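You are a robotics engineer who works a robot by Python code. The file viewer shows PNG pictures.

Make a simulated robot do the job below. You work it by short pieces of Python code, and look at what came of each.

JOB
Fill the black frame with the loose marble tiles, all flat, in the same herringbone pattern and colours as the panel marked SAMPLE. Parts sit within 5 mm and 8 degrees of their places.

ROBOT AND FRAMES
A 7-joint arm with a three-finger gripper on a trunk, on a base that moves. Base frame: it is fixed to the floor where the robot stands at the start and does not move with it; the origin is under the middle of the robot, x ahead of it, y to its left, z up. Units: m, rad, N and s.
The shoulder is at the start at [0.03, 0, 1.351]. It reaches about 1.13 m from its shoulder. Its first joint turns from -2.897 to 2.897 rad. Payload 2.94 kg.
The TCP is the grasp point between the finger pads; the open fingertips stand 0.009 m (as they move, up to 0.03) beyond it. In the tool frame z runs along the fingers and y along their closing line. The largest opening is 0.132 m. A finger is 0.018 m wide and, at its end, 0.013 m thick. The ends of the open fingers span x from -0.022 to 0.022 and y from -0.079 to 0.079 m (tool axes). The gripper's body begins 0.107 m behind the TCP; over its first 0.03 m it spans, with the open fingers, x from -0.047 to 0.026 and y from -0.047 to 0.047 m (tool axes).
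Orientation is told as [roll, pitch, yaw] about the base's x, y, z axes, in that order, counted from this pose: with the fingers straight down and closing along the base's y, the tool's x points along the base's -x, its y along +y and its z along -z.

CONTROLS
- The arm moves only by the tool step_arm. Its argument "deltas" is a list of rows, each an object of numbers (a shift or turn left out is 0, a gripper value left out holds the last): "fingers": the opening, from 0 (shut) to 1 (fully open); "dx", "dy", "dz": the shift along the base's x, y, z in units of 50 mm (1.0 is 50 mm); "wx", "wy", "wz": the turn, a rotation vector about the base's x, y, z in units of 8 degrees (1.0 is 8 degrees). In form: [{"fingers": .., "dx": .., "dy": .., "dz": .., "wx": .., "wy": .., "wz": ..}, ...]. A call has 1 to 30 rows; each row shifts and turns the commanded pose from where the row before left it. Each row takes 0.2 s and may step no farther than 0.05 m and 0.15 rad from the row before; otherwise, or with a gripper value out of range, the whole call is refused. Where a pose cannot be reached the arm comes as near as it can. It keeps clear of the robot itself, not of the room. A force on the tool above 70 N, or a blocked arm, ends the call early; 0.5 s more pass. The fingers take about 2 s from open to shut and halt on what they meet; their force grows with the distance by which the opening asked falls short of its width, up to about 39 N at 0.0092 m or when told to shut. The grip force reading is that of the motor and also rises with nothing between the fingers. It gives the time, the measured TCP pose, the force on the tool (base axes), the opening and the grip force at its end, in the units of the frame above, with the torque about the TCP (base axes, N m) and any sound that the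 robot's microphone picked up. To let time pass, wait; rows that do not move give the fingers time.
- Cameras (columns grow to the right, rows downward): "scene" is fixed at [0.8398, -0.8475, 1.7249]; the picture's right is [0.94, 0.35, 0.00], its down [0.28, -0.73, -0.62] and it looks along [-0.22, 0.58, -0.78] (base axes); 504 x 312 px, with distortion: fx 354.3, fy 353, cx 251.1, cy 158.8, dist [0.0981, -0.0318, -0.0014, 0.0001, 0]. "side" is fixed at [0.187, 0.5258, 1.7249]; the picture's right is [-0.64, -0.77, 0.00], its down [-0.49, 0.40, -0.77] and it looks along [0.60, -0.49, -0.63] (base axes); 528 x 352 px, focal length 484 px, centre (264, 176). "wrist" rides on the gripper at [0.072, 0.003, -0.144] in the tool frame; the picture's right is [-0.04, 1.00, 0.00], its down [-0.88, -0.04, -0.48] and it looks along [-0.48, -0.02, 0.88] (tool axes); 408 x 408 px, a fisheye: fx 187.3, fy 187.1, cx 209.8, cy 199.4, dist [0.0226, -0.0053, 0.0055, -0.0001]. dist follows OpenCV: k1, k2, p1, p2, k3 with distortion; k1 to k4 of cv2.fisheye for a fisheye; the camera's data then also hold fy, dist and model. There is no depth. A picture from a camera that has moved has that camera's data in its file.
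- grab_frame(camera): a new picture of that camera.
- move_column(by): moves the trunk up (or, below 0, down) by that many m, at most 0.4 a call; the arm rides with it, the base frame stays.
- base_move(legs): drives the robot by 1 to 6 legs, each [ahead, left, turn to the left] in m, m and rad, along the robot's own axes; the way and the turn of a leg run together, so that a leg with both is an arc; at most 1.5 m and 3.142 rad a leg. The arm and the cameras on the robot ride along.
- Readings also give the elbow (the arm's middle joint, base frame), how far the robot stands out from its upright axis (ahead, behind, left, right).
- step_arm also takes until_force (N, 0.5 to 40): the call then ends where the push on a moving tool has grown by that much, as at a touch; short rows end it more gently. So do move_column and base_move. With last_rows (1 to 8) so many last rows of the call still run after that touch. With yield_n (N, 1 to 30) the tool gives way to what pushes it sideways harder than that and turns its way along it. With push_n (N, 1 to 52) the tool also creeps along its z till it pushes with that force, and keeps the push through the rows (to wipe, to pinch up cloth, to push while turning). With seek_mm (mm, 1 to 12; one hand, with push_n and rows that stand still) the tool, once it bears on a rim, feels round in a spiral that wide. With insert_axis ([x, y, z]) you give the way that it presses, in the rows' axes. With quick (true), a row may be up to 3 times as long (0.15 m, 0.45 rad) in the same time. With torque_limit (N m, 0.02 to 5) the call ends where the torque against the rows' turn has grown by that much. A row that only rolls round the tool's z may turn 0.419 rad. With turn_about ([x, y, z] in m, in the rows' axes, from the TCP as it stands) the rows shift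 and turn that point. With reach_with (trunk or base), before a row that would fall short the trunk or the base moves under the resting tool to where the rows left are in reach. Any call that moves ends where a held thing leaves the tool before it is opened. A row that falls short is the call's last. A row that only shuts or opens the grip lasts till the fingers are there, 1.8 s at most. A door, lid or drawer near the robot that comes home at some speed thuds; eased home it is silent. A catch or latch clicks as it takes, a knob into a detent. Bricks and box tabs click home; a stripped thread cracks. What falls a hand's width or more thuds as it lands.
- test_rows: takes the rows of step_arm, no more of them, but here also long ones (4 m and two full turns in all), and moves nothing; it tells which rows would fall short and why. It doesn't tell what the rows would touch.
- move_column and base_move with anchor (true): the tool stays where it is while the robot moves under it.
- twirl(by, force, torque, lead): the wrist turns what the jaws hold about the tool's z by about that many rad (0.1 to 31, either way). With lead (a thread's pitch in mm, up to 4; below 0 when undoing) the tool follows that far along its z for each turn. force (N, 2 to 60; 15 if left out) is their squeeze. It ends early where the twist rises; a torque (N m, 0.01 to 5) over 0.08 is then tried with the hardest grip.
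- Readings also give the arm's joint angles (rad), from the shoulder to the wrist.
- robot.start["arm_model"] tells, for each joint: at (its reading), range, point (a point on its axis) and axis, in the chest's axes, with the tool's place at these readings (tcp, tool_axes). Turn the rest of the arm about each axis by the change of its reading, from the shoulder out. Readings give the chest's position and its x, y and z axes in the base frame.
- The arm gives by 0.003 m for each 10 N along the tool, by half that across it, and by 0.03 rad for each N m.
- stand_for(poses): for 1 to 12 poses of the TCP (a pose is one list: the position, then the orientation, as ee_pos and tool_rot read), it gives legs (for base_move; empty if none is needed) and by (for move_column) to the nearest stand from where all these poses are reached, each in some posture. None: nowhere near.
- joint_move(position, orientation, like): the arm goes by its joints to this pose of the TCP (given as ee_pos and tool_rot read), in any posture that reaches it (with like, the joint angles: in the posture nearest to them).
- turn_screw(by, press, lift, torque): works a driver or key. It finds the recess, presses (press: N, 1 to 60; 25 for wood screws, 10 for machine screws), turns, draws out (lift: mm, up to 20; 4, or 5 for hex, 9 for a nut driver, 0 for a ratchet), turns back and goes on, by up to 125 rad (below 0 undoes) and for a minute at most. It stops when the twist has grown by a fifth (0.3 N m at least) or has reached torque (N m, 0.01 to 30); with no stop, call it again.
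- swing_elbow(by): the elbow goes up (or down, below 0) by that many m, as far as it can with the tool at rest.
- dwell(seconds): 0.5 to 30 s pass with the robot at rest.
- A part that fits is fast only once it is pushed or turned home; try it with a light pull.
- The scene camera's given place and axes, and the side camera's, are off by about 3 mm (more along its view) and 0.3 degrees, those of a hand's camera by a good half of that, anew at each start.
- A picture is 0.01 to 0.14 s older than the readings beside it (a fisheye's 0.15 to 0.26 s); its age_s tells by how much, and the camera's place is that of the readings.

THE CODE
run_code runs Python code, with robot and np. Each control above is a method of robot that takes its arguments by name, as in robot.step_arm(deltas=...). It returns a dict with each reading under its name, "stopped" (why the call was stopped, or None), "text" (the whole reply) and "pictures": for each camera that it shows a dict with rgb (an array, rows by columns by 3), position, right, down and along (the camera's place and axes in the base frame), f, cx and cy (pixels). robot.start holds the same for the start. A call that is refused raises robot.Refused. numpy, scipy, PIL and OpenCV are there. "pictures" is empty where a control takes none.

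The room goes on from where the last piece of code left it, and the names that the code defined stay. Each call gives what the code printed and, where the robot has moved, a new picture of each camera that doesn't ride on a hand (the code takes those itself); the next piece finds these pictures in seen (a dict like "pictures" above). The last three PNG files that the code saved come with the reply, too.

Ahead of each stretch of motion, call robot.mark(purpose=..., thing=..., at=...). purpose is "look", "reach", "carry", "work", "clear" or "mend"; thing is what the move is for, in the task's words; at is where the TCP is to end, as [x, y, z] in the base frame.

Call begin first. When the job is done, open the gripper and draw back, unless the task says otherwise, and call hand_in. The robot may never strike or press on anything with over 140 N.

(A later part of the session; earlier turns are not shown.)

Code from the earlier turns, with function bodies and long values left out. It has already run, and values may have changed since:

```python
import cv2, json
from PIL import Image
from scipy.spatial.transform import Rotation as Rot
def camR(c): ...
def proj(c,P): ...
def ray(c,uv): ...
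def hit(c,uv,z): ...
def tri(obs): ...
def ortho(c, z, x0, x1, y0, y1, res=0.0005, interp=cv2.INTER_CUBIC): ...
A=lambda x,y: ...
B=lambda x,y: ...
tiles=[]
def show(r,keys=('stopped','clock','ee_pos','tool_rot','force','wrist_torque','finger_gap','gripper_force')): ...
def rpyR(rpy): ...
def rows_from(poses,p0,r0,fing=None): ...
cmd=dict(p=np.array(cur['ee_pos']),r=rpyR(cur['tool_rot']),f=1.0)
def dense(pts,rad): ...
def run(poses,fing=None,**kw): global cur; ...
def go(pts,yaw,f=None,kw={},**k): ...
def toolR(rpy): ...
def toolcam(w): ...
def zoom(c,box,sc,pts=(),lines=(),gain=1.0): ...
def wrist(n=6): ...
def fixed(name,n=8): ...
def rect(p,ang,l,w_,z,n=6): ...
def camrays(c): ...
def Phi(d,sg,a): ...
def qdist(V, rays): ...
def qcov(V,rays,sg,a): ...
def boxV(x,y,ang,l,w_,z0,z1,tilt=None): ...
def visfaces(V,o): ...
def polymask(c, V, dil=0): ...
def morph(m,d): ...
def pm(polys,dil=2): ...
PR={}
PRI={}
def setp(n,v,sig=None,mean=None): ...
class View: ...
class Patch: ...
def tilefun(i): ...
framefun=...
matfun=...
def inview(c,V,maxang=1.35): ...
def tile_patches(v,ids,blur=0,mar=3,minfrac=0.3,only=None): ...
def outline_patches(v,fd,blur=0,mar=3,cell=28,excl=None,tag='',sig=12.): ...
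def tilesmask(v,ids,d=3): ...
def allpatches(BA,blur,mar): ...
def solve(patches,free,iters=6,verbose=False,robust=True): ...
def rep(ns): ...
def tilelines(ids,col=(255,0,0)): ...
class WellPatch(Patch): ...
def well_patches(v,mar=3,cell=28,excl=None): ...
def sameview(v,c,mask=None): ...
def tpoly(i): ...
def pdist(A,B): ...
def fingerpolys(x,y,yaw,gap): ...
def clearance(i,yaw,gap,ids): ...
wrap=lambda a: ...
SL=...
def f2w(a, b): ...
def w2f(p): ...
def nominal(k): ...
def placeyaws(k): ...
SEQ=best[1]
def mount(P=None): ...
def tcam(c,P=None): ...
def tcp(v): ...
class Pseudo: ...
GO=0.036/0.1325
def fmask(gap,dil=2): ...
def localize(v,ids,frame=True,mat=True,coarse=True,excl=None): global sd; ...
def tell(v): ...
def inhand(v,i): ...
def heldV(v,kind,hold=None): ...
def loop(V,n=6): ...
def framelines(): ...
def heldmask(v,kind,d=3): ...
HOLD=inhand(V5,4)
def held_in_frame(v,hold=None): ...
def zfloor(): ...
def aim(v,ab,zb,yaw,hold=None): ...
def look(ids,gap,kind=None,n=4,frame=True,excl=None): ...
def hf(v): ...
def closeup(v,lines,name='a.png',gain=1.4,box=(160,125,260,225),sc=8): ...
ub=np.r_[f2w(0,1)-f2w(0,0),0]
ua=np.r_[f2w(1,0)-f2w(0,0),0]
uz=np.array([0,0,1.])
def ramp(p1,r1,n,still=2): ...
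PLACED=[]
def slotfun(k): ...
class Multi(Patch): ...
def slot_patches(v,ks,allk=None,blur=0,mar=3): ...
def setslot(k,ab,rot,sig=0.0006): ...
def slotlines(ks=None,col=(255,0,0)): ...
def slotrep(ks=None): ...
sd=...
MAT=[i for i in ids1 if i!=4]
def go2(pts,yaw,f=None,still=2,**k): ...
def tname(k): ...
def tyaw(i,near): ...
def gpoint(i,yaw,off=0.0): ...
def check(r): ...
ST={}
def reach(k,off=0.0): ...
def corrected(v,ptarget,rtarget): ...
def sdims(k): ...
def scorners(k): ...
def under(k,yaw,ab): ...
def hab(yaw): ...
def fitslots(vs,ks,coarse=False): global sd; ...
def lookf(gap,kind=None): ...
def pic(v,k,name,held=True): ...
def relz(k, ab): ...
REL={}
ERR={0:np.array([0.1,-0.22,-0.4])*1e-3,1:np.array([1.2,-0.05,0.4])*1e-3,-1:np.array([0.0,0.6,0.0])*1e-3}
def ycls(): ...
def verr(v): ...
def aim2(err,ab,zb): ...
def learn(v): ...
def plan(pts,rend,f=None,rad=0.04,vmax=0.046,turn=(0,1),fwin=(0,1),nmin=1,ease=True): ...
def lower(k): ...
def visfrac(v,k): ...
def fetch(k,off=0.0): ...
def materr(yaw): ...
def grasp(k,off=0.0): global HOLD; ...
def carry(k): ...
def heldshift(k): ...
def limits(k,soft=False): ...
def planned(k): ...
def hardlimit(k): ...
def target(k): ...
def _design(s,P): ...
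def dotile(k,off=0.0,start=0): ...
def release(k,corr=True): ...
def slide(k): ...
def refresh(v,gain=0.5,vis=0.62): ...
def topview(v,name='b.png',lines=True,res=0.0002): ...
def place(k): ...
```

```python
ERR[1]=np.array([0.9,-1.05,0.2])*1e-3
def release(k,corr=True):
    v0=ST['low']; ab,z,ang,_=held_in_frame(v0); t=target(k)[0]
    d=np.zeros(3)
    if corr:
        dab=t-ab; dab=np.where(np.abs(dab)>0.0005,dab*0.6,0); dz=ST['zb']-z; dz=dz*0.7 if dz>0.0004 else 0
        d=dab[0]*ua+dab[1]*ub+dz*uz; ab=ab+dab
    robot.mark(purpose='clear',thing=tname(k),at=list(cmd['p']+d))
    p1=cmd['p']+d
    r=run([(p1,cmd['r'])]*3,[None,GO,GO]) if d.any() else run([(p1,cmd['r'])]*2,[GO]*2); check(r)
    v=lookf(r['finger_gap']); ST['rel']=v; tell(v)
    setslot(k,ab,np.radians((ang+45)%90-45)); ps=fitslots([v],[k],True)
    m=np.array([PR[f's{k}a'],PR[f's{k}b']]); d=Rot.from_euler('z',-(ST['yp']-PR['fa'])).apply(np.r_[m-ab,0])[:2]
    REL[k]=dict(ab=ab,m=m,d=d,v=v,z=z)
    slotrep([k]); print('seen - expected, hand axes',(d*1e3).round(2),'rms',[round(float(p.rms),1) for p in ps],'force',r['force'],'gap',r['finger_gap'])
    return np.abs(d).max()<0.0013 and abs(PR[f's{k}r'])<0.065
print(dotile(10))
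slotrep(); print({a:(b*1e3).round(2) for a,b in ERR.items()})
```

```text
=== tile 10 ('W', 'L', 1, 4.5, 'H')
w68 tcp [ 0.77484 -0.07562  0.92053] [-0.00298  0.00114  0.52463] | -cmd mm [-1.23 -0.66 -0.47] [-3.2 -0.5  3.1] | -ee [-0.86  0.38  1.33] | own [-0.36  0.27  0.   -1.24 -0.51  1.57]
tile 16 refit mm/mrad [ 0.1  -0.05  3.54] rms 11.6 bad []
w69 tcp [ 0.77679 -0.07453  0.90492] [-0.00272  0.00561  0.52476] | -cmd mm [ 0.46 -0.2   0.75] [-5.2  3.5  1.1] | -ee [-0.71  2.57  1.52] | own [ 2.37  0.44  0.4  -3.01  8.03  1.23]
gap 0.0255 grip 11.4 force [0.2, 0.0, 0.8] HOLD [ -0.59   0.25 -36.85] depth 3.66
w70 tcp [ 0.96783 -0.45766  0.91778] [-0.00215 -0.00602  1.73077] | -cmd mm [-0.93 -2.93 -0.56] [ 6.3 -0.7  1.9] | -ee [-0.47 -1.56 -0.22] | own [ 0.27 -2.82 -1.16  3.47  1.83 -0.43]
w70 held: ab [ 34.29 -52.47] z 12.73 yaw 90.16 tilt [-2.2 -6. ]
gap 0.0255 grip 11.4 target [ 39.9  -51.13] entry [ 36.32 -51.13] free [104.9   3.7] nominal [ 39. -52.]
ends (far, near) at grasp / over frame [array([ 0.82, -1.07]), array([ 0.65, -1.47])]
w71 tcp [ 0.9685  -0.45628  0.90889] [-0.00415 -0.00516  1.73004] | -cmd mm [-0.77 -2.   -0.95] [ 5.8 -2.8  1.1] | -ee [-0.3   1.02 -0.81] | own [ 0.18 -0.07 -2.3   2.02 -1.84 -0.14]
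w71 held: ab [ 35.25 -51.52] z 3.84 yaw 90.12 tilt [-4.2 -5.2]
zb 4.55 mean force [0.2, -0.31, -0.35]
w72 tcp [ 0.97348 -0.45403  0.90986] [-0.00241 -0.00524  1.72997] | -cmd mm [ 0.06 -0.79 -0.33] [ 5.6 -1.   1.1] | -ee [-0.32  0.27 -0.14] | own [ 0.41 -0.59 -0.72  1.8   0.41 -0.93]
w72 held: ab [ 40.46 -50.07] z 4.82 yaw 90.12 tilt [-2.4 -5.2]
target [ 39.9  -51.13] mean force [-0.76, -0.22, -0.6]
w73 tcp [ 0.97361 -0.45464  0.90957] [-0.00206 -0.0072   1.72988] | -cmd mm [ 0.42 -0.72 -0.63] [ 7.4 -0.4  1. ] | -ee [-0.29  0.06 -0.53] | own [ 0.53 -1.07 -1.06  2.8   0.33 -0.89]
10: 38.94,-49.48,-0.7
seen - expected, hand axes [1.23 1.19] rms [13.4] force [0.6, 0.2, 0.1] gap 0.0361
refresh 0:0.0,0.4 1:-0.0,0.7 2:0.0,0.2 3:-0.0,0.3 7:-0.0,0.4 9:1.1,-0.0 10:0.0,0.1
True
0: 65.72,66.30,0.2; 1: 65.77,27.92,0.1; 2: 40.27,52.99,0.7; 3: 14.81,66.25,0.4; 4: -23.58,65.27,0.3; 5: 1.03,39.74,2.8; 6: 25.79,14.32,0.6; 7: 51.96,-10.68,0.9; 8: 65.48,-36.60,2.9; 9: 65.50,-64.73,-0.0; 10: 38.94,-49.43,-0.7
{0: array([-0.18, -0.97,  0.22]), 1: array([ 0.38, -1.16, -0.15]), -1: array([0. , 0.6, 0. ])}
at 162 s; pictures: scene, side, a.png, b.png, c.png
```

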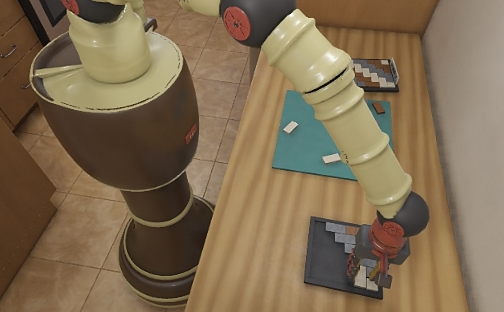

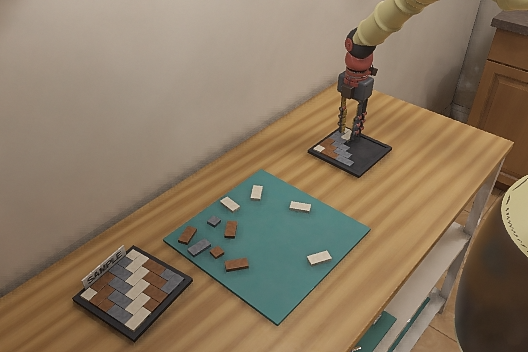

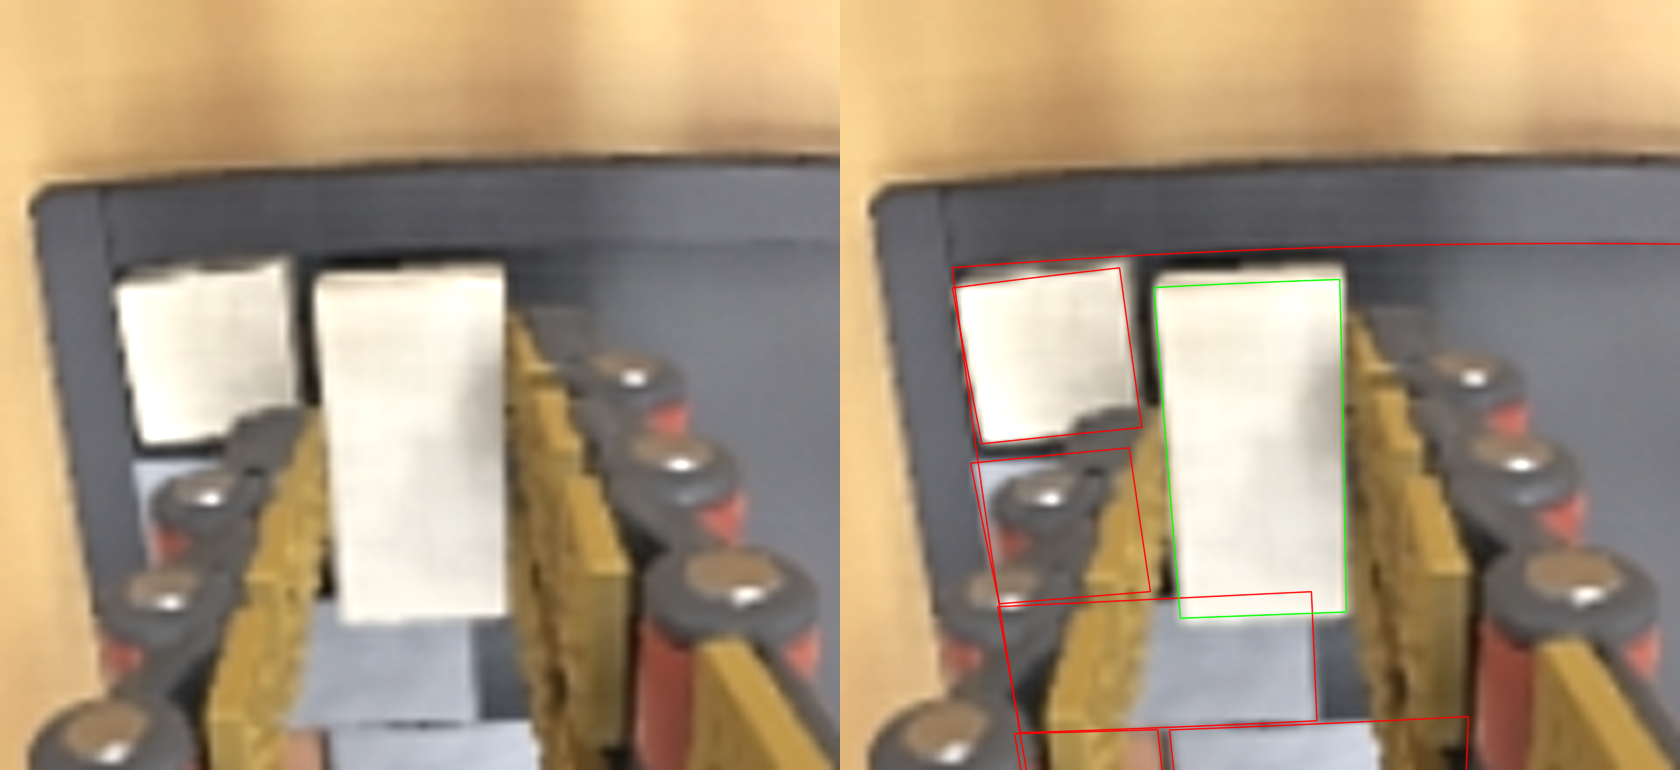

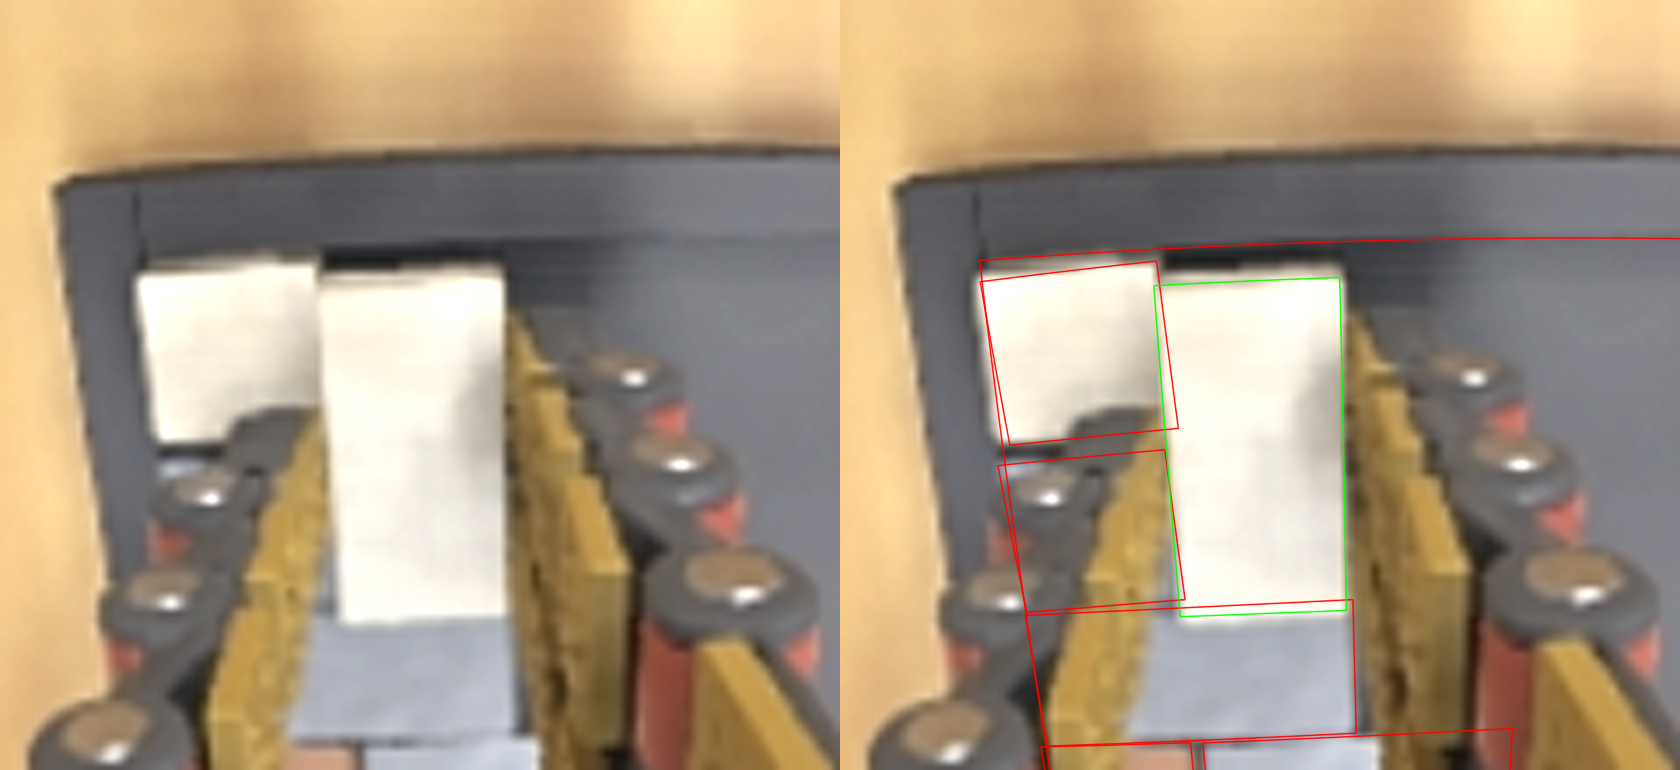

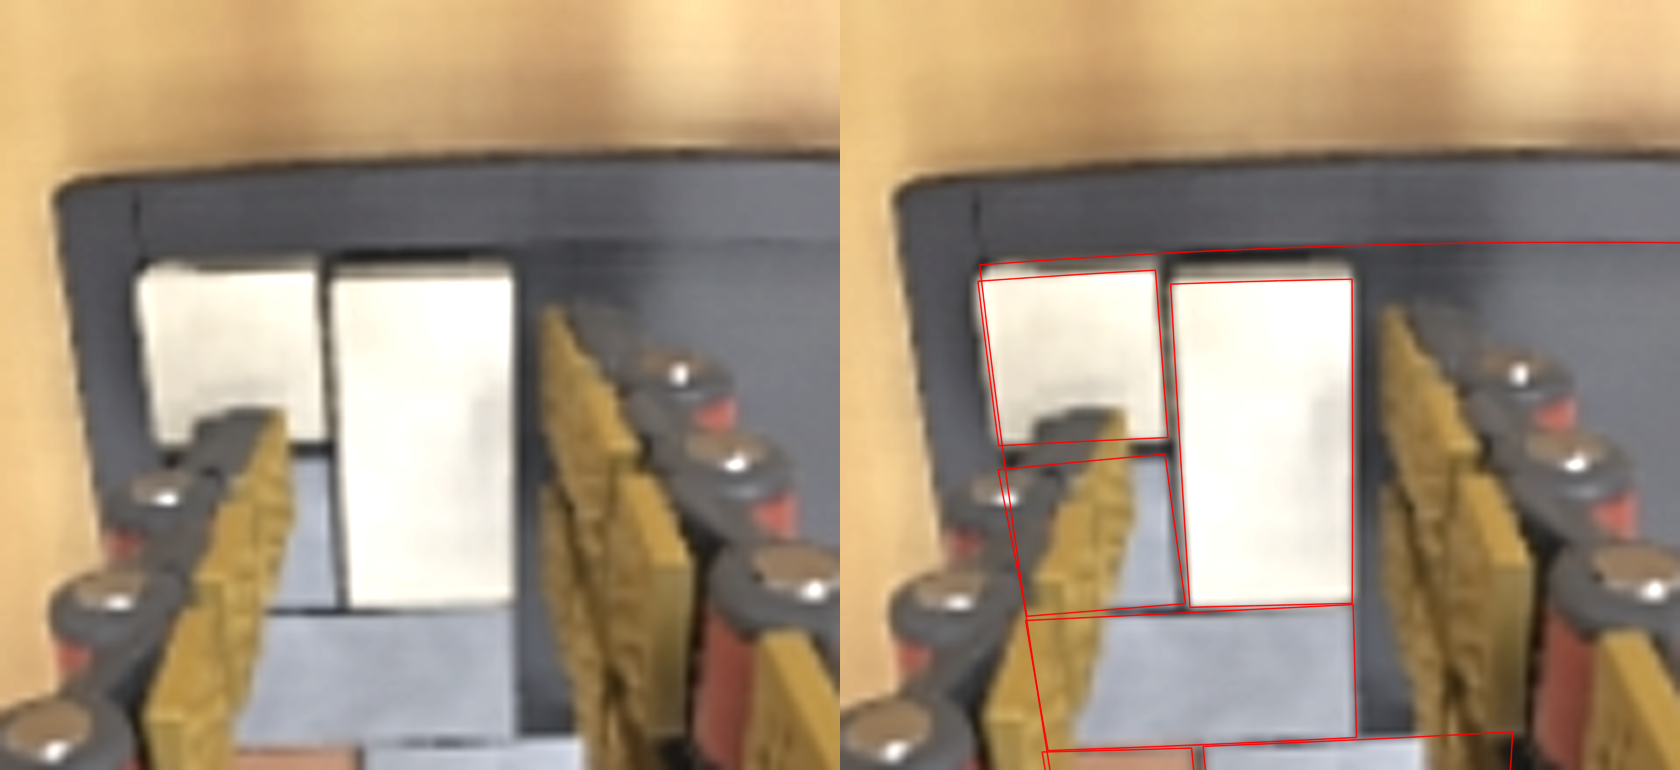

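```python
def slotfun(k):
    sl=SL[k]; b='bias'+sl[0]
    def f(P):
        c,s_=np.cos(P['fa']),np.sin(P['fa']); a,bb=P[f's{k}a'],P[f's{k}b']
        la=P['tl'] if sl[4]=='V' else P['tw']; lb=P['tl'] if sl[4]=='H' else P['tw']; z=P['ztab']+0.0066
        return boxV(P['fx']+a*c-bb*s_,P['fy']+a*s_+bb*c,P['fa']+P[f's{k}r'],la+P[b],lb+P[b],z,z+P['th'])
    return f,[f's{k}a',f's{k}b',f's{k}r']
refresh(ST['rel'],gain=1.0); slotrep()
def clearance2(i,yaw,off,j):
    xy=gpoint(i,yaw,off); return min(pdist(f,tpoly(j)) for f in fingerpolys(xy[0],xy[1],yaw,0.036))
opts={}
for i in MAT:
    n=2 if tiles[i]['kind']=='L' else 4
    opts[i]=[(y,o) for y in [wrap(PR[f't{i}a']+k*2*np.pi/n) for k in range(n)] if -2.0<y<2.45 for o in ((0,0.004,-0.004,0.007,-0.007) if n==2 else (0,))]
CL={(i,y,o):{j:clearance2(i,y,o,j) for j in MAT if j!=i} for i in MAT for y,o in opts[i]}
beam={(frozenset(MAT),PR['fa']+np.pi/2):(0,[])}
for k in range(11,21):
    nb={}
    for (rem,y0),(c0,seq) in beam.items():
        for i in rem:
            if (tiles[i]['col'],tiles[i]['kind'])!=SL[k][:2]: continue
            for y,o in opts[i]:
                cl=min([CL[i,y,o][j] for j in rem if j!=i]+[1]); pen=max(0,0.005-cl)*1500+abs(o)*100
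                for yp in placeyaws(k):
                    if yp<-1: continue
                    d1,d2=abs(y-y0),abs(yp-y); c=c0+pen+d1+d2+2*max(0,d1-1.7)+2*max(0,d2-1.7); key=(rem-{i},yp)
                    if key not in nb or nb[key][0]>c: nb[key]=(c,seq+[(i,y,yp,cl,o)])
    beam=nb
best=min(beam.values(),key=lambda v:v[0]); print(best[0])
OFF={}
for k,(i,y,yp,cl,o) in enumerate(best[1],11): print(k,SL[k],i,round(np.degrees(y)),round(np.degrees(yp)),round(cl*1e3,1),o); SEQ[k]=(i,y,yp,cl); OFF[k]=o
seq=[([PR[f't{i}x'],PR[f't{i}y'],0.905],y) for i,y,_,_ in SEQ[11:] if y>1.8]
for p,y in seq: print(p,y,robot.test_rows(deltas=rows_from([(np.r_[p[:2],0.95],rpyR([0,0,y])),(p,rpyR([0,0,y]))],cmd['p'],cmd['r']))['text'])
```

```text
refresh 0:-0.1,-0.2 1:-0.1,0.1 2:-0.0,-0.1 3:0.0,-0.1 7:0.0,-0.1 9:0.1,-0.2 10:-0.0,-0.2
0: 65.66,66.07,-0.1; 1: 65.66,28.04,-0.1; 2: 40.24,52.89,1.1; 3: 14.82,66.12,0.2; 4: -23.58,65.27,0.3; 5: 1.03,39.74,2.8; 6: 25.79,14.32,0.6; 7: 51.98,-10.77,0.7; 8: 65.48,-36.60,2.9; 9: 65.59,-64.88,-0.7; 10: 38.94,-49.58,-0.8
21.706484443983737
11 ('W', 'L', 2, 3.5, 'H') 2 4 99 23.1 0
12 ('W', 'L', 3, 2.5, 'H') 3 133 99 64.0 0
13 ('W', 'L', 4, 1.5, 'H') 13 37 99 122.7 0
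14 ('W', 'L', 5, 0.5, 'H') 19 71 99 142.8 0
15 ('B', 'S', 5, 2, 'S') 11 0 9 2.7 0
16 ('B', 'L', 4.5, 3, 'V') 0 -59 9 7.5 0
17 ('B', 'L', 3.5, 4, 'V') 7 -44 9 4.9 -0.007
18 ('B', 'L', 2.5, 5, 'V') 14 63 9 55.3 0
19 ('G', 'S', 4, 5, 'S') 1 16 99 29.2 0
20 ('G', 'L', 5, 4.5, 'H') 6 95 99 1000.0 0
[np.float64(0.9453373040926196), np.float64(-0.07027844276850811), 0.905] 2.325557714754167 every row is in reach
at 162 s; pictures: scene, side
```

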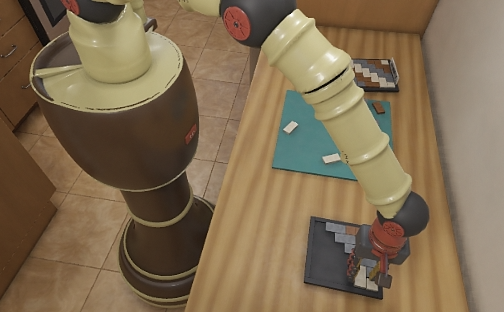

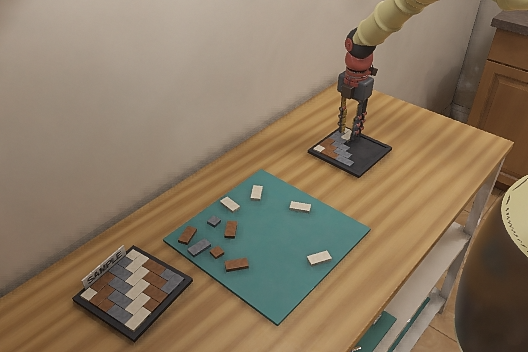

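```python
def localize(v,ids,frame=True,mat=True,coarse=True,excl=None):
    global sd
    for blur,mar,it in (((1.2,4,3),) if coarse else ())+((0,3,4),):
        ps=tile_patches(v,ids,blur,mar)
        for p in ps: p.sig=25.
        if frame: ps+=outline_patches(v,framefun,blur,mar,tag='fr',excl=excl,sig=35.)
        if mat: ps+=outline_patches(v,matfun,blur,mar,excl=tilesmask(v,ids),tag='mat',cell=50,sig=35.)
        sd=solve(ps,v.own,it)
    return ps
def dotile(k,off=0.0,start=0):
    print('=== tile',k,SL[k])
    if start<1 and not reach(k,off):
        Image.fromarray(zoom(ST['hover'].cam(),np.array([0,0,408,300]),3,lines=tilelines(MAT))).save('a.png'); print('STOP after reach'); return False
    if start<2 and not grasp(k,off):
        v=ST['grasp']; closeup(v,[(loop(heldV(v,SL[k][1])[:4]),(0,255,0))],'a.png',gain=1.1); print('STOP after grasp'); return False
    if start<3:
        ok=carry(k); pic(ST['over'],k,'a.png')
        if not ok: print('STOP after carry'); return False
    hs=heldshift(k); print('ends (far, near) at grasp / over frame',hs)
    if start<3 and np.abs(hs[0]-hs[1]).min()>0.7: print('STOP slip?'); return False
    sh=(hs[0][0]+hs[1][0])/2-0.3 if SL[k][0]=='W' else np.median(hs)
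    HOLD[0]+=np.clip(sh,-0.8,0.8)*1e-3*0.8-0.0001
    return place(k)
for k in (11,12):
    if not dotile(k): break
slotrep(); print({a:(b*1e3).round(2) for a,b in ERR.items()})
```

```text
=== tile 11 ('W', 'L', 2, 3.5, 'H')
w74 tcp [0.95388 0.01494 0.92049] [-0.00338 -0.00188  0.07111] | -cmd mm [ 0.28  2.81 -0.51] [-3.2 -2.1  2.7] | -ee [-0.32  3.24  0.19] | own [ 0.84  3.18 -0.16 -1.32  0.46  1.11]
tile 2 refit mm/mrad [-0.14 -0.08 -2.16] rms 11.9 bad []
w75 tcp [0.95295 0.01168 0.90418] [-0.00582  0.00018  0.07158] | -cmd mm [-0.42  0.27 -0.06] [-5.8 -0.2  4.5] | -ee [-1.05  0.98 -0.12] | own [ 0.18  0.97  0.46 -3.6   3.11  1.7 ]
gap 0.0255 grip 11.3 force [-0.1, 1.0, 0.1] HOLD [  0.6    0.25 -36.11] depth 4.4
w76 tcp [ 0.94213 -0.43691  0.91793] [-0.00014 -0.00459  1.72755] | -cmd mm [ 1.36 -2.06 -0.01] [ 4.6  1.1 -1.3] | -ee [-0.17 -2.41 -0.07] | own [ 0.29 -2.36 -0.3   4.87 -0.2  -0.27]
w76 held: ab [ 12.08 -26.83] z 13.64 yaw 89.98 tilt [-0.1 -4.6]
gap 0.0255 grip 12.1 target [ 14.2  -24.35] entry [ 11.25 -25.96] free [79.9 29. ] nominal [ 13. -26.]
ends (far, near) at grasp / over frame [array([ 0.38, -0.47]), array([ 0.19, -1.55])]
w77 tcp [ 0.94255 -0.43584  0.90968] [-0.00055 -0.00504  1.7275 ] | -cmd mm [ 2.09 -1.19 -0.33] [ 5.1  0.7 -1.4] | -ee [ 0.75  0.36 -0.02] | own [ 0.76 -1.06 -1.28  3.55  0.29  1.72]
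w77 held: ab [ 12.68 -25.93] z 5.39 yaw 89.98 tilt [-0.6 -5. ]
zb 5.29 mean force [0.65, -0.44, -0.07]
w78 tcp [ 0.9436  -0.43368  0.90975] [-0.00287 -0.0032   1.72727] | -cmd mm [ 1.38 -1.   -0.11] [ 3.6 -1.8 -1.6] | -ee [ 0.5  -0.58  0.45] | own [-0.08 -0.49  0.41  2.8   0.42 -0.  ]
w78 held: ab [ 14.14 -24.03] z 5.45 yaw 89.96 tilt [-2.9 -3.2]
target [ 14.2  -24.35] mean force [-0.07, -1.36, 0.14]
w79 tcp [ 0.94359 -0.43336  0.90948] [-0.00113 -0.00387  1.72708] | -cmd mm [ 1.37 -0.68 -0.38] [ 4.  -0.  -1.8] | -ee [ 0.59 -0.46  0.08] | own [ 0.06 -0.32  0.1   2.61  1.18 -0.3 ]
11: 13.66,-24.05,-0.5
seen - expected, hand axes [-0.02  0.48] rms [11.5] force [0.6, -0.1, -0.5] gap 0.0359
refresh 2:-0.2,0.3 3:-0.1,-0.2 6:-0.0,0.5 7:0.7,-0.2 8:0.4,-0.3 9:0.1,-0.0 10:0.3,-0.3 11:0.2,0.1
=== tile 12 ('W', 'L', 3, 2.5, 'H')
w80 tcp [ 0.94814 -0.06994  0.9196 ] [ 0.00242 -0.00642  2.32429] | -cmd mm [ 2.8   0.34 -1.4 ] [ 3.   6.2 -1.3] | -ee [ 1.74  1.16 -0.1 ] | own [ 2.2   1.66 -0.16  1.38  4.22  1.63]
tile 3 refit mm/mrad [ 0.02 -0.06  2.12] rms 9.0 bad []
w81 tcp [ 0.94707 -0.07044  0.90391] [ 0.0043  -0.00726  2.33326] | -cmd mm [ 2.89 -0.45 -0.76] [2.3 8.1 6.4] | -ee [1.77 0.46 0.51] | own [ 1.5   0.29 -2.    2.07  2.    0.29]
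gap 0.0251 grip 11.9 force [-0.1, -0.1, -0.1] HOLD [  1.02   0.25 -35.85] depth 4.67
w82 tcp [ 0.91221 -0.41628  0.91676] [-0.00037 -0.0035   1.72715] | -cmd mm [ 1.61 -1.07 -0.95] [ 3.5  0.7 -1.7] | -ee [0.41 0.72 0.06] | own [ 1.59 -0.28 -0.99  0.91 -0.38  0.16]
w82 held: ab [-14.23  -1.39] z 12.73 yaw 89.96 tilt [-0.4 -3.5]
gap 0.0251 grip 11.7 target [-11.5    1.35] entry [-14.9   -1.47] free [53.7 53.5] nominal [-13.   0.]
ends (far, near) at grasp / over frame [array([ 0.68, -0.02]), array([ 0.53, -1.36])]
w83 tcp [ 0.91199 -0.41482  0.90984] [ 0.00049 -0.00188  1.72721] | -cmd mm [ 1.56  0.54 -0.37] [ 1.8  1.3 -1.7] | -ee [ 0.09 -0.42  0.14] | own [ 1.55 -0.37 -0.69  0.69  1.78  2.16]
w83 held: ab [-14.25   0.18] z 5.8 yaw 89.96 tilt [ 0.5 -1.9]
zb 5.55 mean force [0.4, -0.01, -0.66]
w84 tcp [ 0.91428 -0.41343  0.909  ] [-0.00009 -0.00264  1.72743] | -cmd mm [ 1.16 -0.22 -0.91] [ 2.6  0.8 -1.5] | -ee [-1.52 -0.03 -0.7 ] | own [ 0.89  0.91 -2.49  1.02  0.35  1.12]
w84 held: ab [-11.75   1.22] z 4.96 yaw 89.97 tilt [-0.1 -2.6]
target [-11.5    1.35] mean force [-0.46, -0.19, -0.4]
w85 tcp [ 0.91505 -0.41281  0.90999] [ 0.00344 -0.00324  1.72719] | -cmd mm [ 1.93  0.4  -0.33] [ 2.7  4.4 -1.7] | -ee [-0.65  0.29  0.09] | own [ 2.07  1.32 -1.73  0.75  2.73  0.7 ]
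12: -12.09,1.07,-0.1
seen - expected, hand axes [-0.15  0.34] rms [12.5] force [0.2, -0.1, -0.1] gap 0.0363
refresh 1:0.3,-0.4 3:0.2,-0.4 5:0.1,0.3 7:0.3,0.0 8:0.1,0.0 9:0.0,0.3 10:0.3,0.2 11:0.2,0.1 12:-0.0,0.4
0: 65.66,66.07,-0.1; 1: 65.78,27.84,0.0; 2: 40.14,53.02,0.9; 3: 14.87,65.82,-0.3; 4: -23.58,65.27,0.3; 5: 1.09,39.89,1.1; 6: 25.79,14.57,0.5; 7: 52.52,-10.87,-0.1; 8: 65.71,-36.73,1.2; 9: 65.65,-64.75,-0.2; 10: 39.21,-49.65,-1.1; 11: 13.83,-23.94,-0.7; 12: -12.09,1.25,-0.1
{0: array([-0.18, -0.97,  0.22]), 1: array([ 1.11, -0.59, -0.39]), -1: array([0. , 0.6, 0. ])}
at 191 s; pictures: scene, side, a.png, b.png, c.png
```

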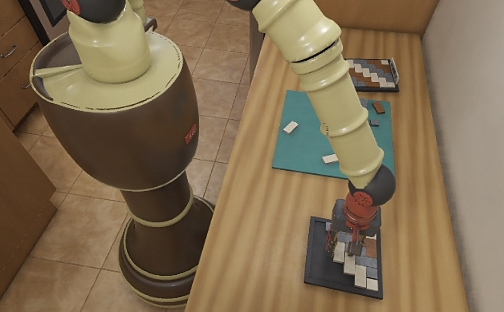

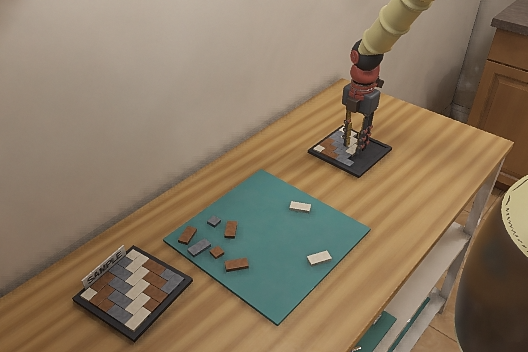

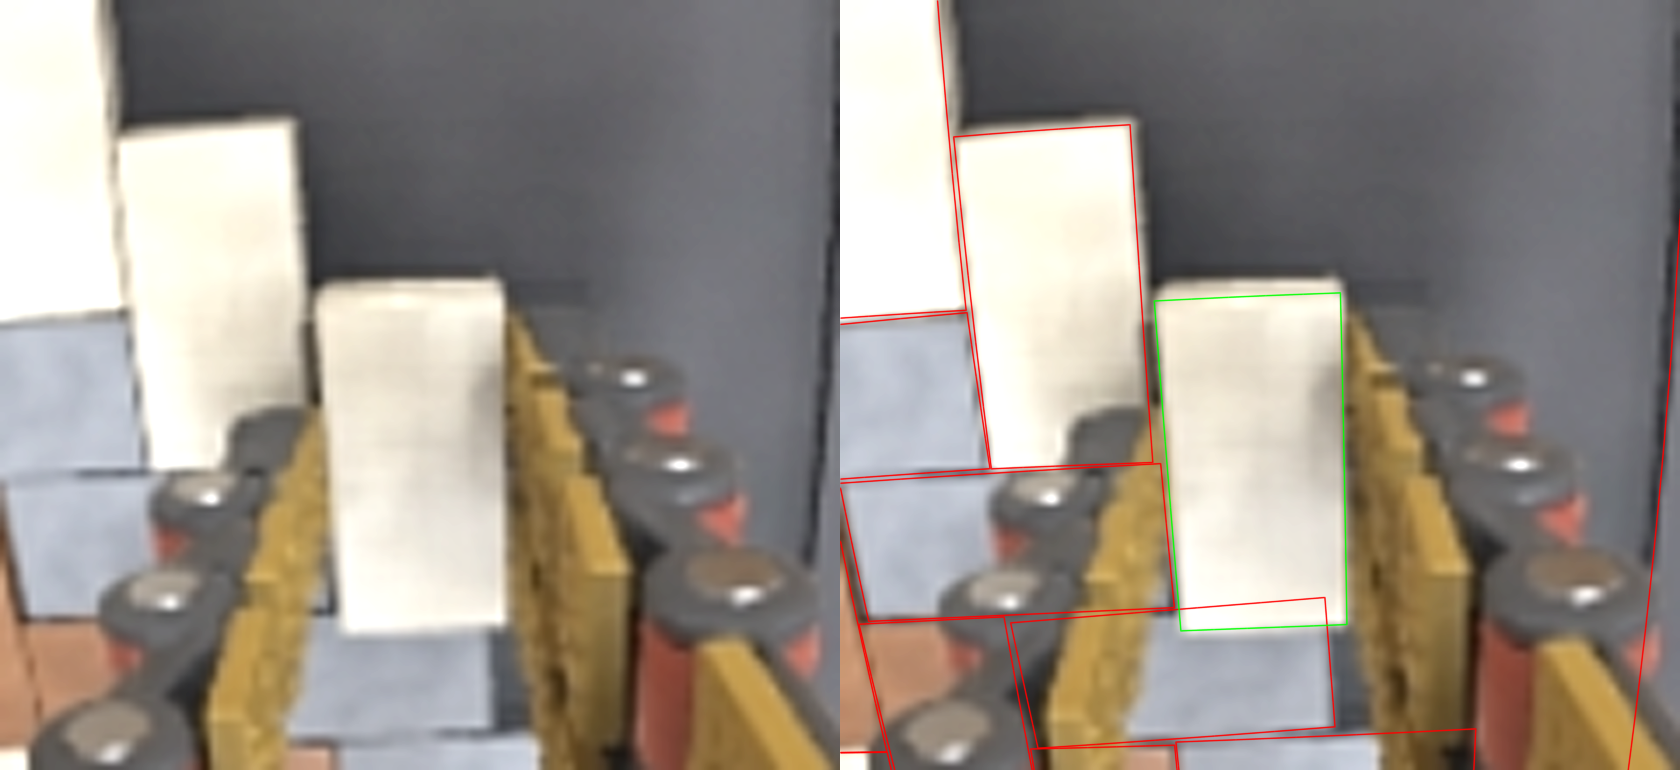

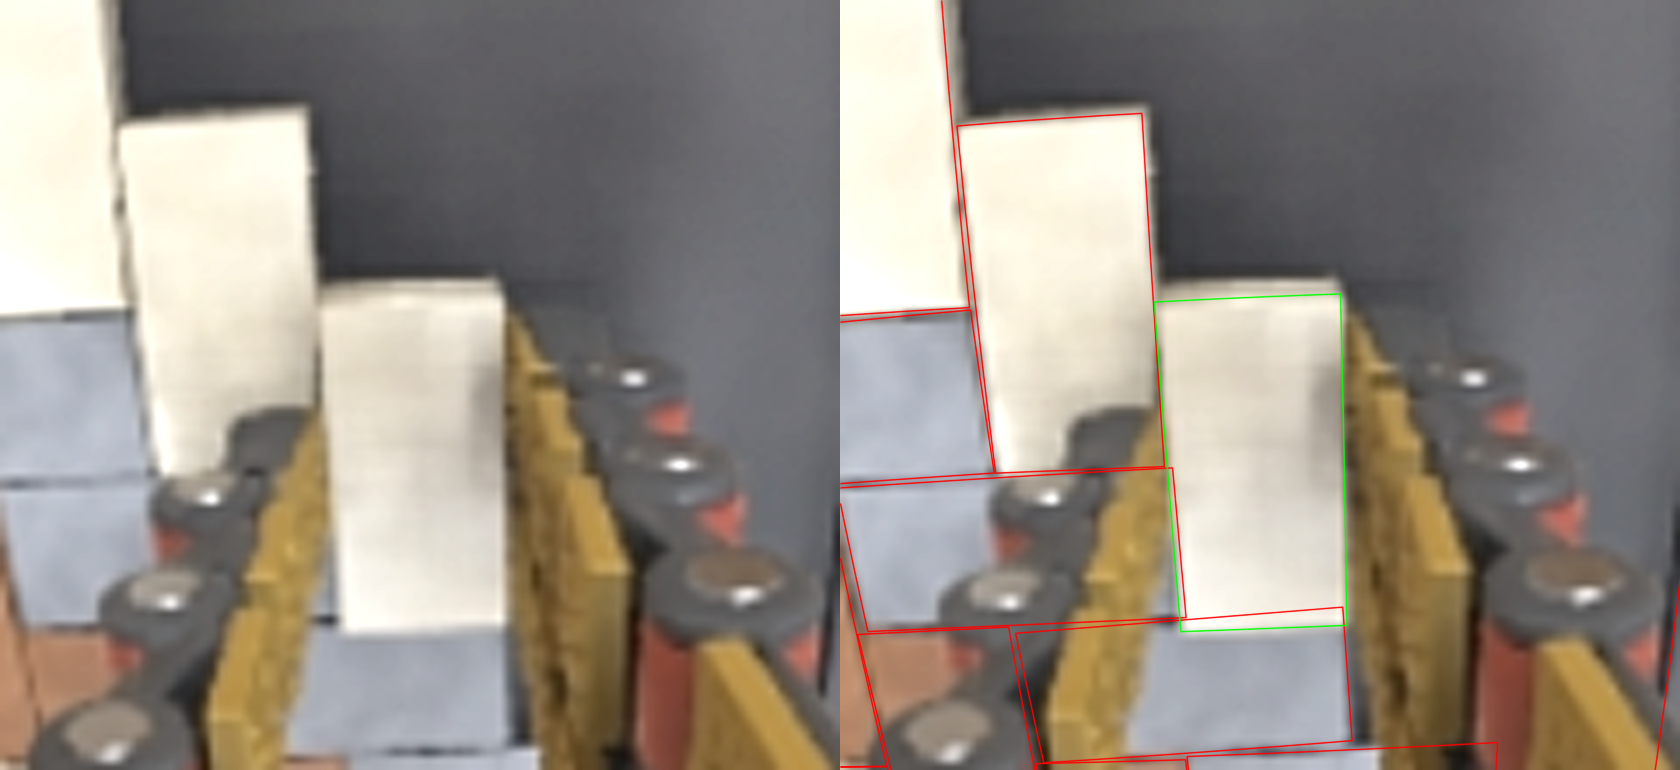

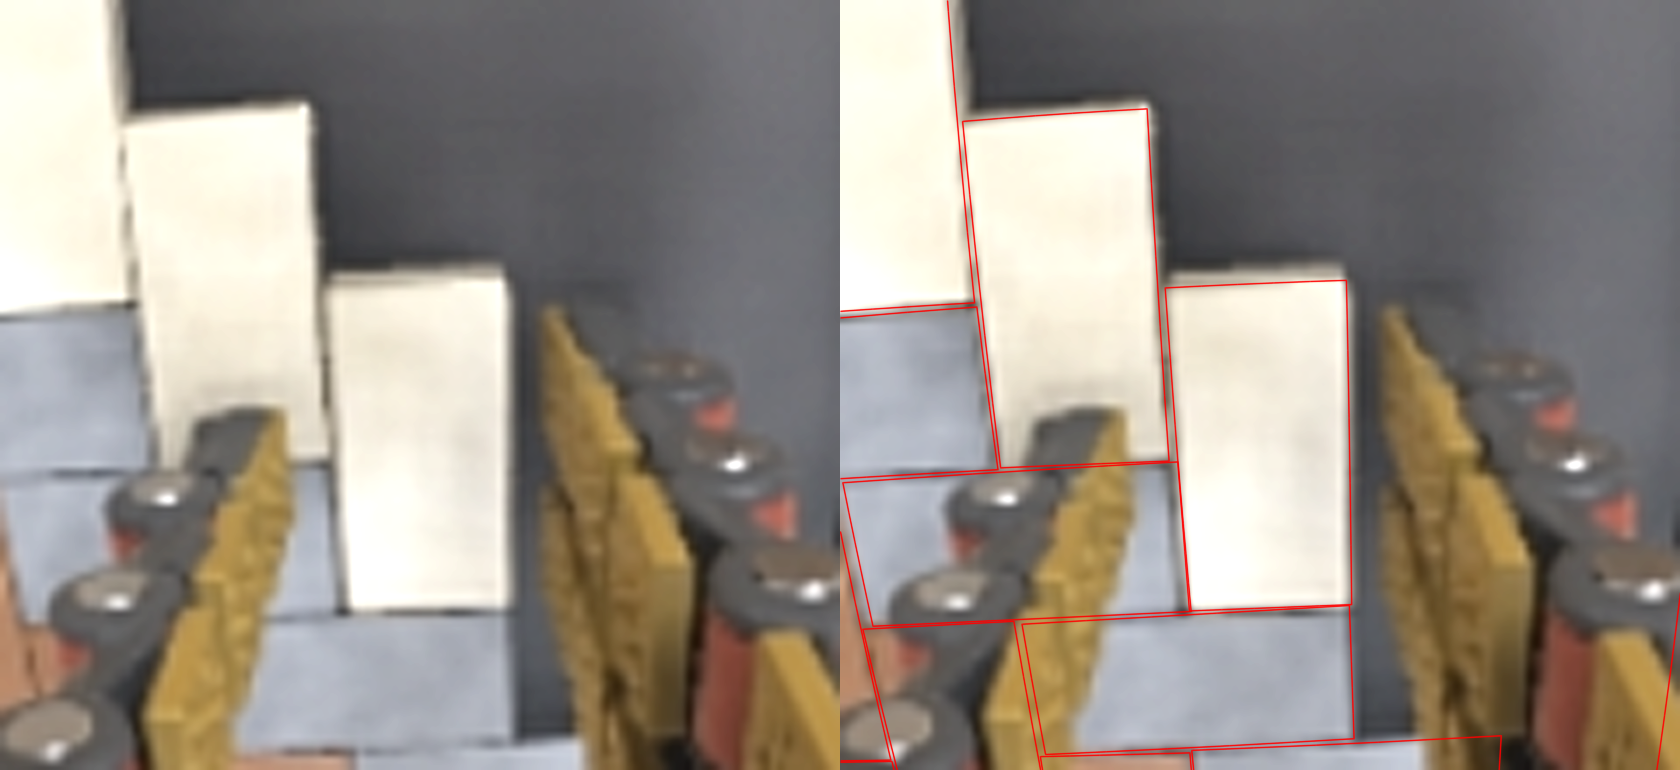

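```python
DEPTH=0.0037
def lower(k):
    t,e,lo,hi=target(k); zb=max(relz(k,t),relz(k,e)); ST['zb']=zb; v=ST['over']; h=verr(v); E=ERR[ycls()]
    err=np.array([0.65*h[0]+0.35*E[0],0.25*h[1]+0.4*E[1],0.2*h[2]+0.8*E[2]])
    pc,rc=aim2(err,e,zb+0.0003); p0=cmd['p']; dz=p0[2]-pc[2]
    tight=(hi-lo).min()<0.008
    fr=(0.15,0.35,0.6,0.85,1.0) if tight else (0.3,0.7,1.0)
    poses=[(np.r_[pc[:2],p0[2]-f*dz],rc) for f in fr]
    r=run(poses+[poses[-1]]*2); check(r)
    v=lookf(0.024,SL[k][1]); ST['low']=v; tell(v); hf(v); print('zb',round(zb*1e3,2),'mean force',r.get('mean force'))
    ab,z,_,_=held_in_frame(v); ok=abs(z-zb)<0.0018 and np.abs(r.get('mean force',r['force'])).max()<1.5
    if ok: learn(v)
    return ok
for k in (13,14):
    if not dotile(k): break
slotrep(); print({a:(b*1e3).round(2) for a,b in ERR.items()})
```

```text
=== tile 13 ('W', 'L', 4, 1.5, 'H')
w86 tcp [ 0.8311  -0.12058  0.92186] [-0.00233 -0.00094  0.64617] | -cmd mm [-0.09  2.01  0.86] [-1.3 -2.2  2.5] | -ee [-1.    1.42  0.56] | own [ 0.9  -0.45  0.59  1.23 -0.61  1.06]
tile 13 refit mm/mrad [-0.04 -0.12  5.98] rms 10.9 bad []
w87 tcp [ 0.83208 -0.12322  0.90438] [-0.00269  0.00202  0.64611] | -cmd mm [ 1.   -0.42  0.28] [-3.4 -0.  -1.1] | -ee [-0.62 -0.62  0.88] | own [ 0.68 -1.09 -0.68  1.3   2.12  2.15]
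gap 0.0253 grip 11.6 force [0.5, 0.5, 2.3] HOLD [ -0.32   0.25 -36.31] depth 4.2
w88 tcp [ 0.88291 -0.39383  0.91799] [-0.00569 -0.0073   1.73312] | -cmd mm [ 1.38 -1.8  -0.41] [ 8.1 -4.   4.2] | -ee [ 0.81 -1.63 -0.61] | own [ 0.95 -1.94 -1.37  0.74 -4.    1.5 ]
w88 held: ab [-39.46  24.16] z 13.49 yaw 90.3 tilt [-5.7 -7.3]
gap 0.0253 grip 11.6 target [-37.2   27.05] entry [-39.74  25.13] free [28.9 80.1] nominal [-39.  26.]
ends (far, near) at grasp / over frame [array([ 0.58, -0.65]), array([ 0.41, -1.62])]
w89 tcp [ 0.88215 -0.39232  0.91037] [ 0.00009 -0.0079   1.73261] | -cmd mm [ 0.79 -0.33  0.09] [7.8 1.8 3.7] | -ee [-0.05 -0.72 -0.93] | own [ 0.99 -0.18 -1.    0.77  1.62  0.6 ]
w89 held: ab [-40.19  25.85] z 5.87 yaw 90.27 tilt [ 0.1 -7.9]
zb 5.09 mean force [0.02, -0.2, -0.8]
w90 tcp [ 0.88513 -0.39     0.90936] [-0.00192 -0.00586  1.7331 ] | -cmd mm [ 1.15 -0.02 -0.28] [ 6.1 -0.5  4.2] | -ee [-0.47  0.6  -0.64] | own [ 0.87 -0.32 -0.97  1.49  0.25  1.09]
w90 held: ab [-36.81  27.6 ] z 4.86 yaw 90.3 tilt [-1.9 -5.9]
target [-37.2   27.05] mean force [-0.22, -1.45, -0.43]
w91 tcp [ 0.88525 -0.39045  0.90927] [-0.00343 -0.00698  1.73254] | -cmd mm [ 1.22 -0.14 -0.37] [ 7.4 -1.8  3.6] | -ee [-0.35  0.35  0.27] | own [ 1.26 -1.66 -0.25  1.12 -2.31  0.48]
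13: -37.27,26.81,-0.2
seen - expected, hand axes [-0.46  0.46] rms [13.4] force [0.2, 0.8, 0.2] gap 0.0358
refresh 0:0.1,-0.1 1:-0.0,-0.2 2:0.1,-0.1 5:0.3,0.2 6:1.4,-0.1 7:0.2,-0.1 8:-0.0,-0.1 9:-0.1,0.1 10:0.1,0.1 11:0.1,0.1 12:0.4,-0.0 13:0.1,0.1
=== tile 14 ('W', 'L', 5, 0.5, 'H')
w92 tcp [ 0.67587 -0.03756  0.9219 ] [ 0.00047 -0.00224  1.24008] | -cmd mm [-0.77  1.96  0.9 ] [ 2.3 -0.3  1.9] | -ee [-2.03  1.94  1.1 ] | own [-0.49  1.38 -0.86 -2.36  1.6   1.48]
tile 19 refit mm/mrad [-0.1  -0.09  3.2 ] rms 8.6 bad []
w93 tcp [ 0.67566 -0.03956  0.90487] [0.00102 0.00256 1.23857] | -cmd mm [-0.74 -0.12  0.78] [-2.1  1.8 -1.6] | -ee [-0.64  0.64  0.77] | own [-0.81 -0.95  1.15 -1.4  -1.66  0.91]
gap 0.0258 grip 11.2 force [-1.0, 0.9, -0.7] HOLD [  0.38   0.25 -36.8 ] depth 3.71
w94 tcp [ 0.85536 -0.37112  0.91784] [-0.00131 -0.00262  1.73059] | -cmd mm [ 1.76  0.06 -0.93] [ 2.8 -0.4  1.7] | -ee [ 1.16 -0.32 -1.16] | own [ 0.82 -1.39 -1.05  3.25  0.75  1.59]
w94 held: ab [-63.29  51.44] z 12.85 yaw 90.15 tilt [-1.3 -2.6]
gap 0.0258 grip 11.5 target [-64.1  52.3] entry [-64.1  51. ] free [  3.8 106. ] nominal [-65.  52.]
ends (far, near) at grasp / over frame [array([-0.35, -1.29]), array([-0.13, -1.28])]
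w95 tcp [ 0.85406 -0.37051  0.90996] [ 0.00002 -0.00267  1.73019] | -cmd mm [ 1.    0.41 -0.33] [2.6 0.9 1.3] | -ee [ 0.96 -0.11 -1.24] | own [ 2.89 -0.25 -0.53  1.84  0.91 -0.49]
w95 held: ab [-64.52  51.72] z 4.97 yaw 90.13 tilt [ 0.  -2.7]
zb 4.6 mean force [-0.37, -0.12, -0.25]
w96 tcp [ 0.85389 -0.36946  0.91038] [ 0.002   -0.00169  1.72972] | -cmd mm [0.89 1.11 0.09] [1.4 2.7 0.8] | -ee [ 0.99  0.44 -1.22] | own [ 2.94  0.48 -0.43  0.43  1.69 -0.96]
14: -64.83,51.89,-0.2
seen - expected, hand axes [-0.18  0.31] rms [12.1] force [0.0, 0.8, 0.2] gap 0.036
refresh 0:0.1,-0.4 1:-0.2,-0.3 2:0.2,-0.2 3:0.3,-0.0 5:0.3,0.1 6:0.5,0.0 7:0.3,0.0 8:0.1,0.1 9:0.1,0.1 10:0.3,0.1 11:0.4,0.1 12:0.5,0.3 13:0.2,0.3 14:0.0,0.0
0: 65.78,65.82,0.0; 1: 65.68,27.59,0.1; 2: 40.32,52.86,0.5; 3: 15.03,65.80,0.1; 4: -23.58,65.27,0.3; 5: 1.44,40.04,0.1; 6: 27.25,14.50,-0.3; 7: 52.74,-10.92,-0.4; 8: 65.74,-36.73,0.3; 9: 65.61,-64.62,-0.3; 10: 39.44,-49.59,-1.1; 11: 14.10,-23.85,-0.8; 12: -11.65,1.39,-0.6; 13: -37.09,27.03,-0.3; 14: -64.81,51.90,-0.2
{0: array([-0.18, -0.97,  0.22]), 1: array([ 1.05, -0.2 , -0.29]), -1: array([0. , 0.6, 0. ])}
at 217 s; pictures: scene, side, a.png, b.png, c.png
```

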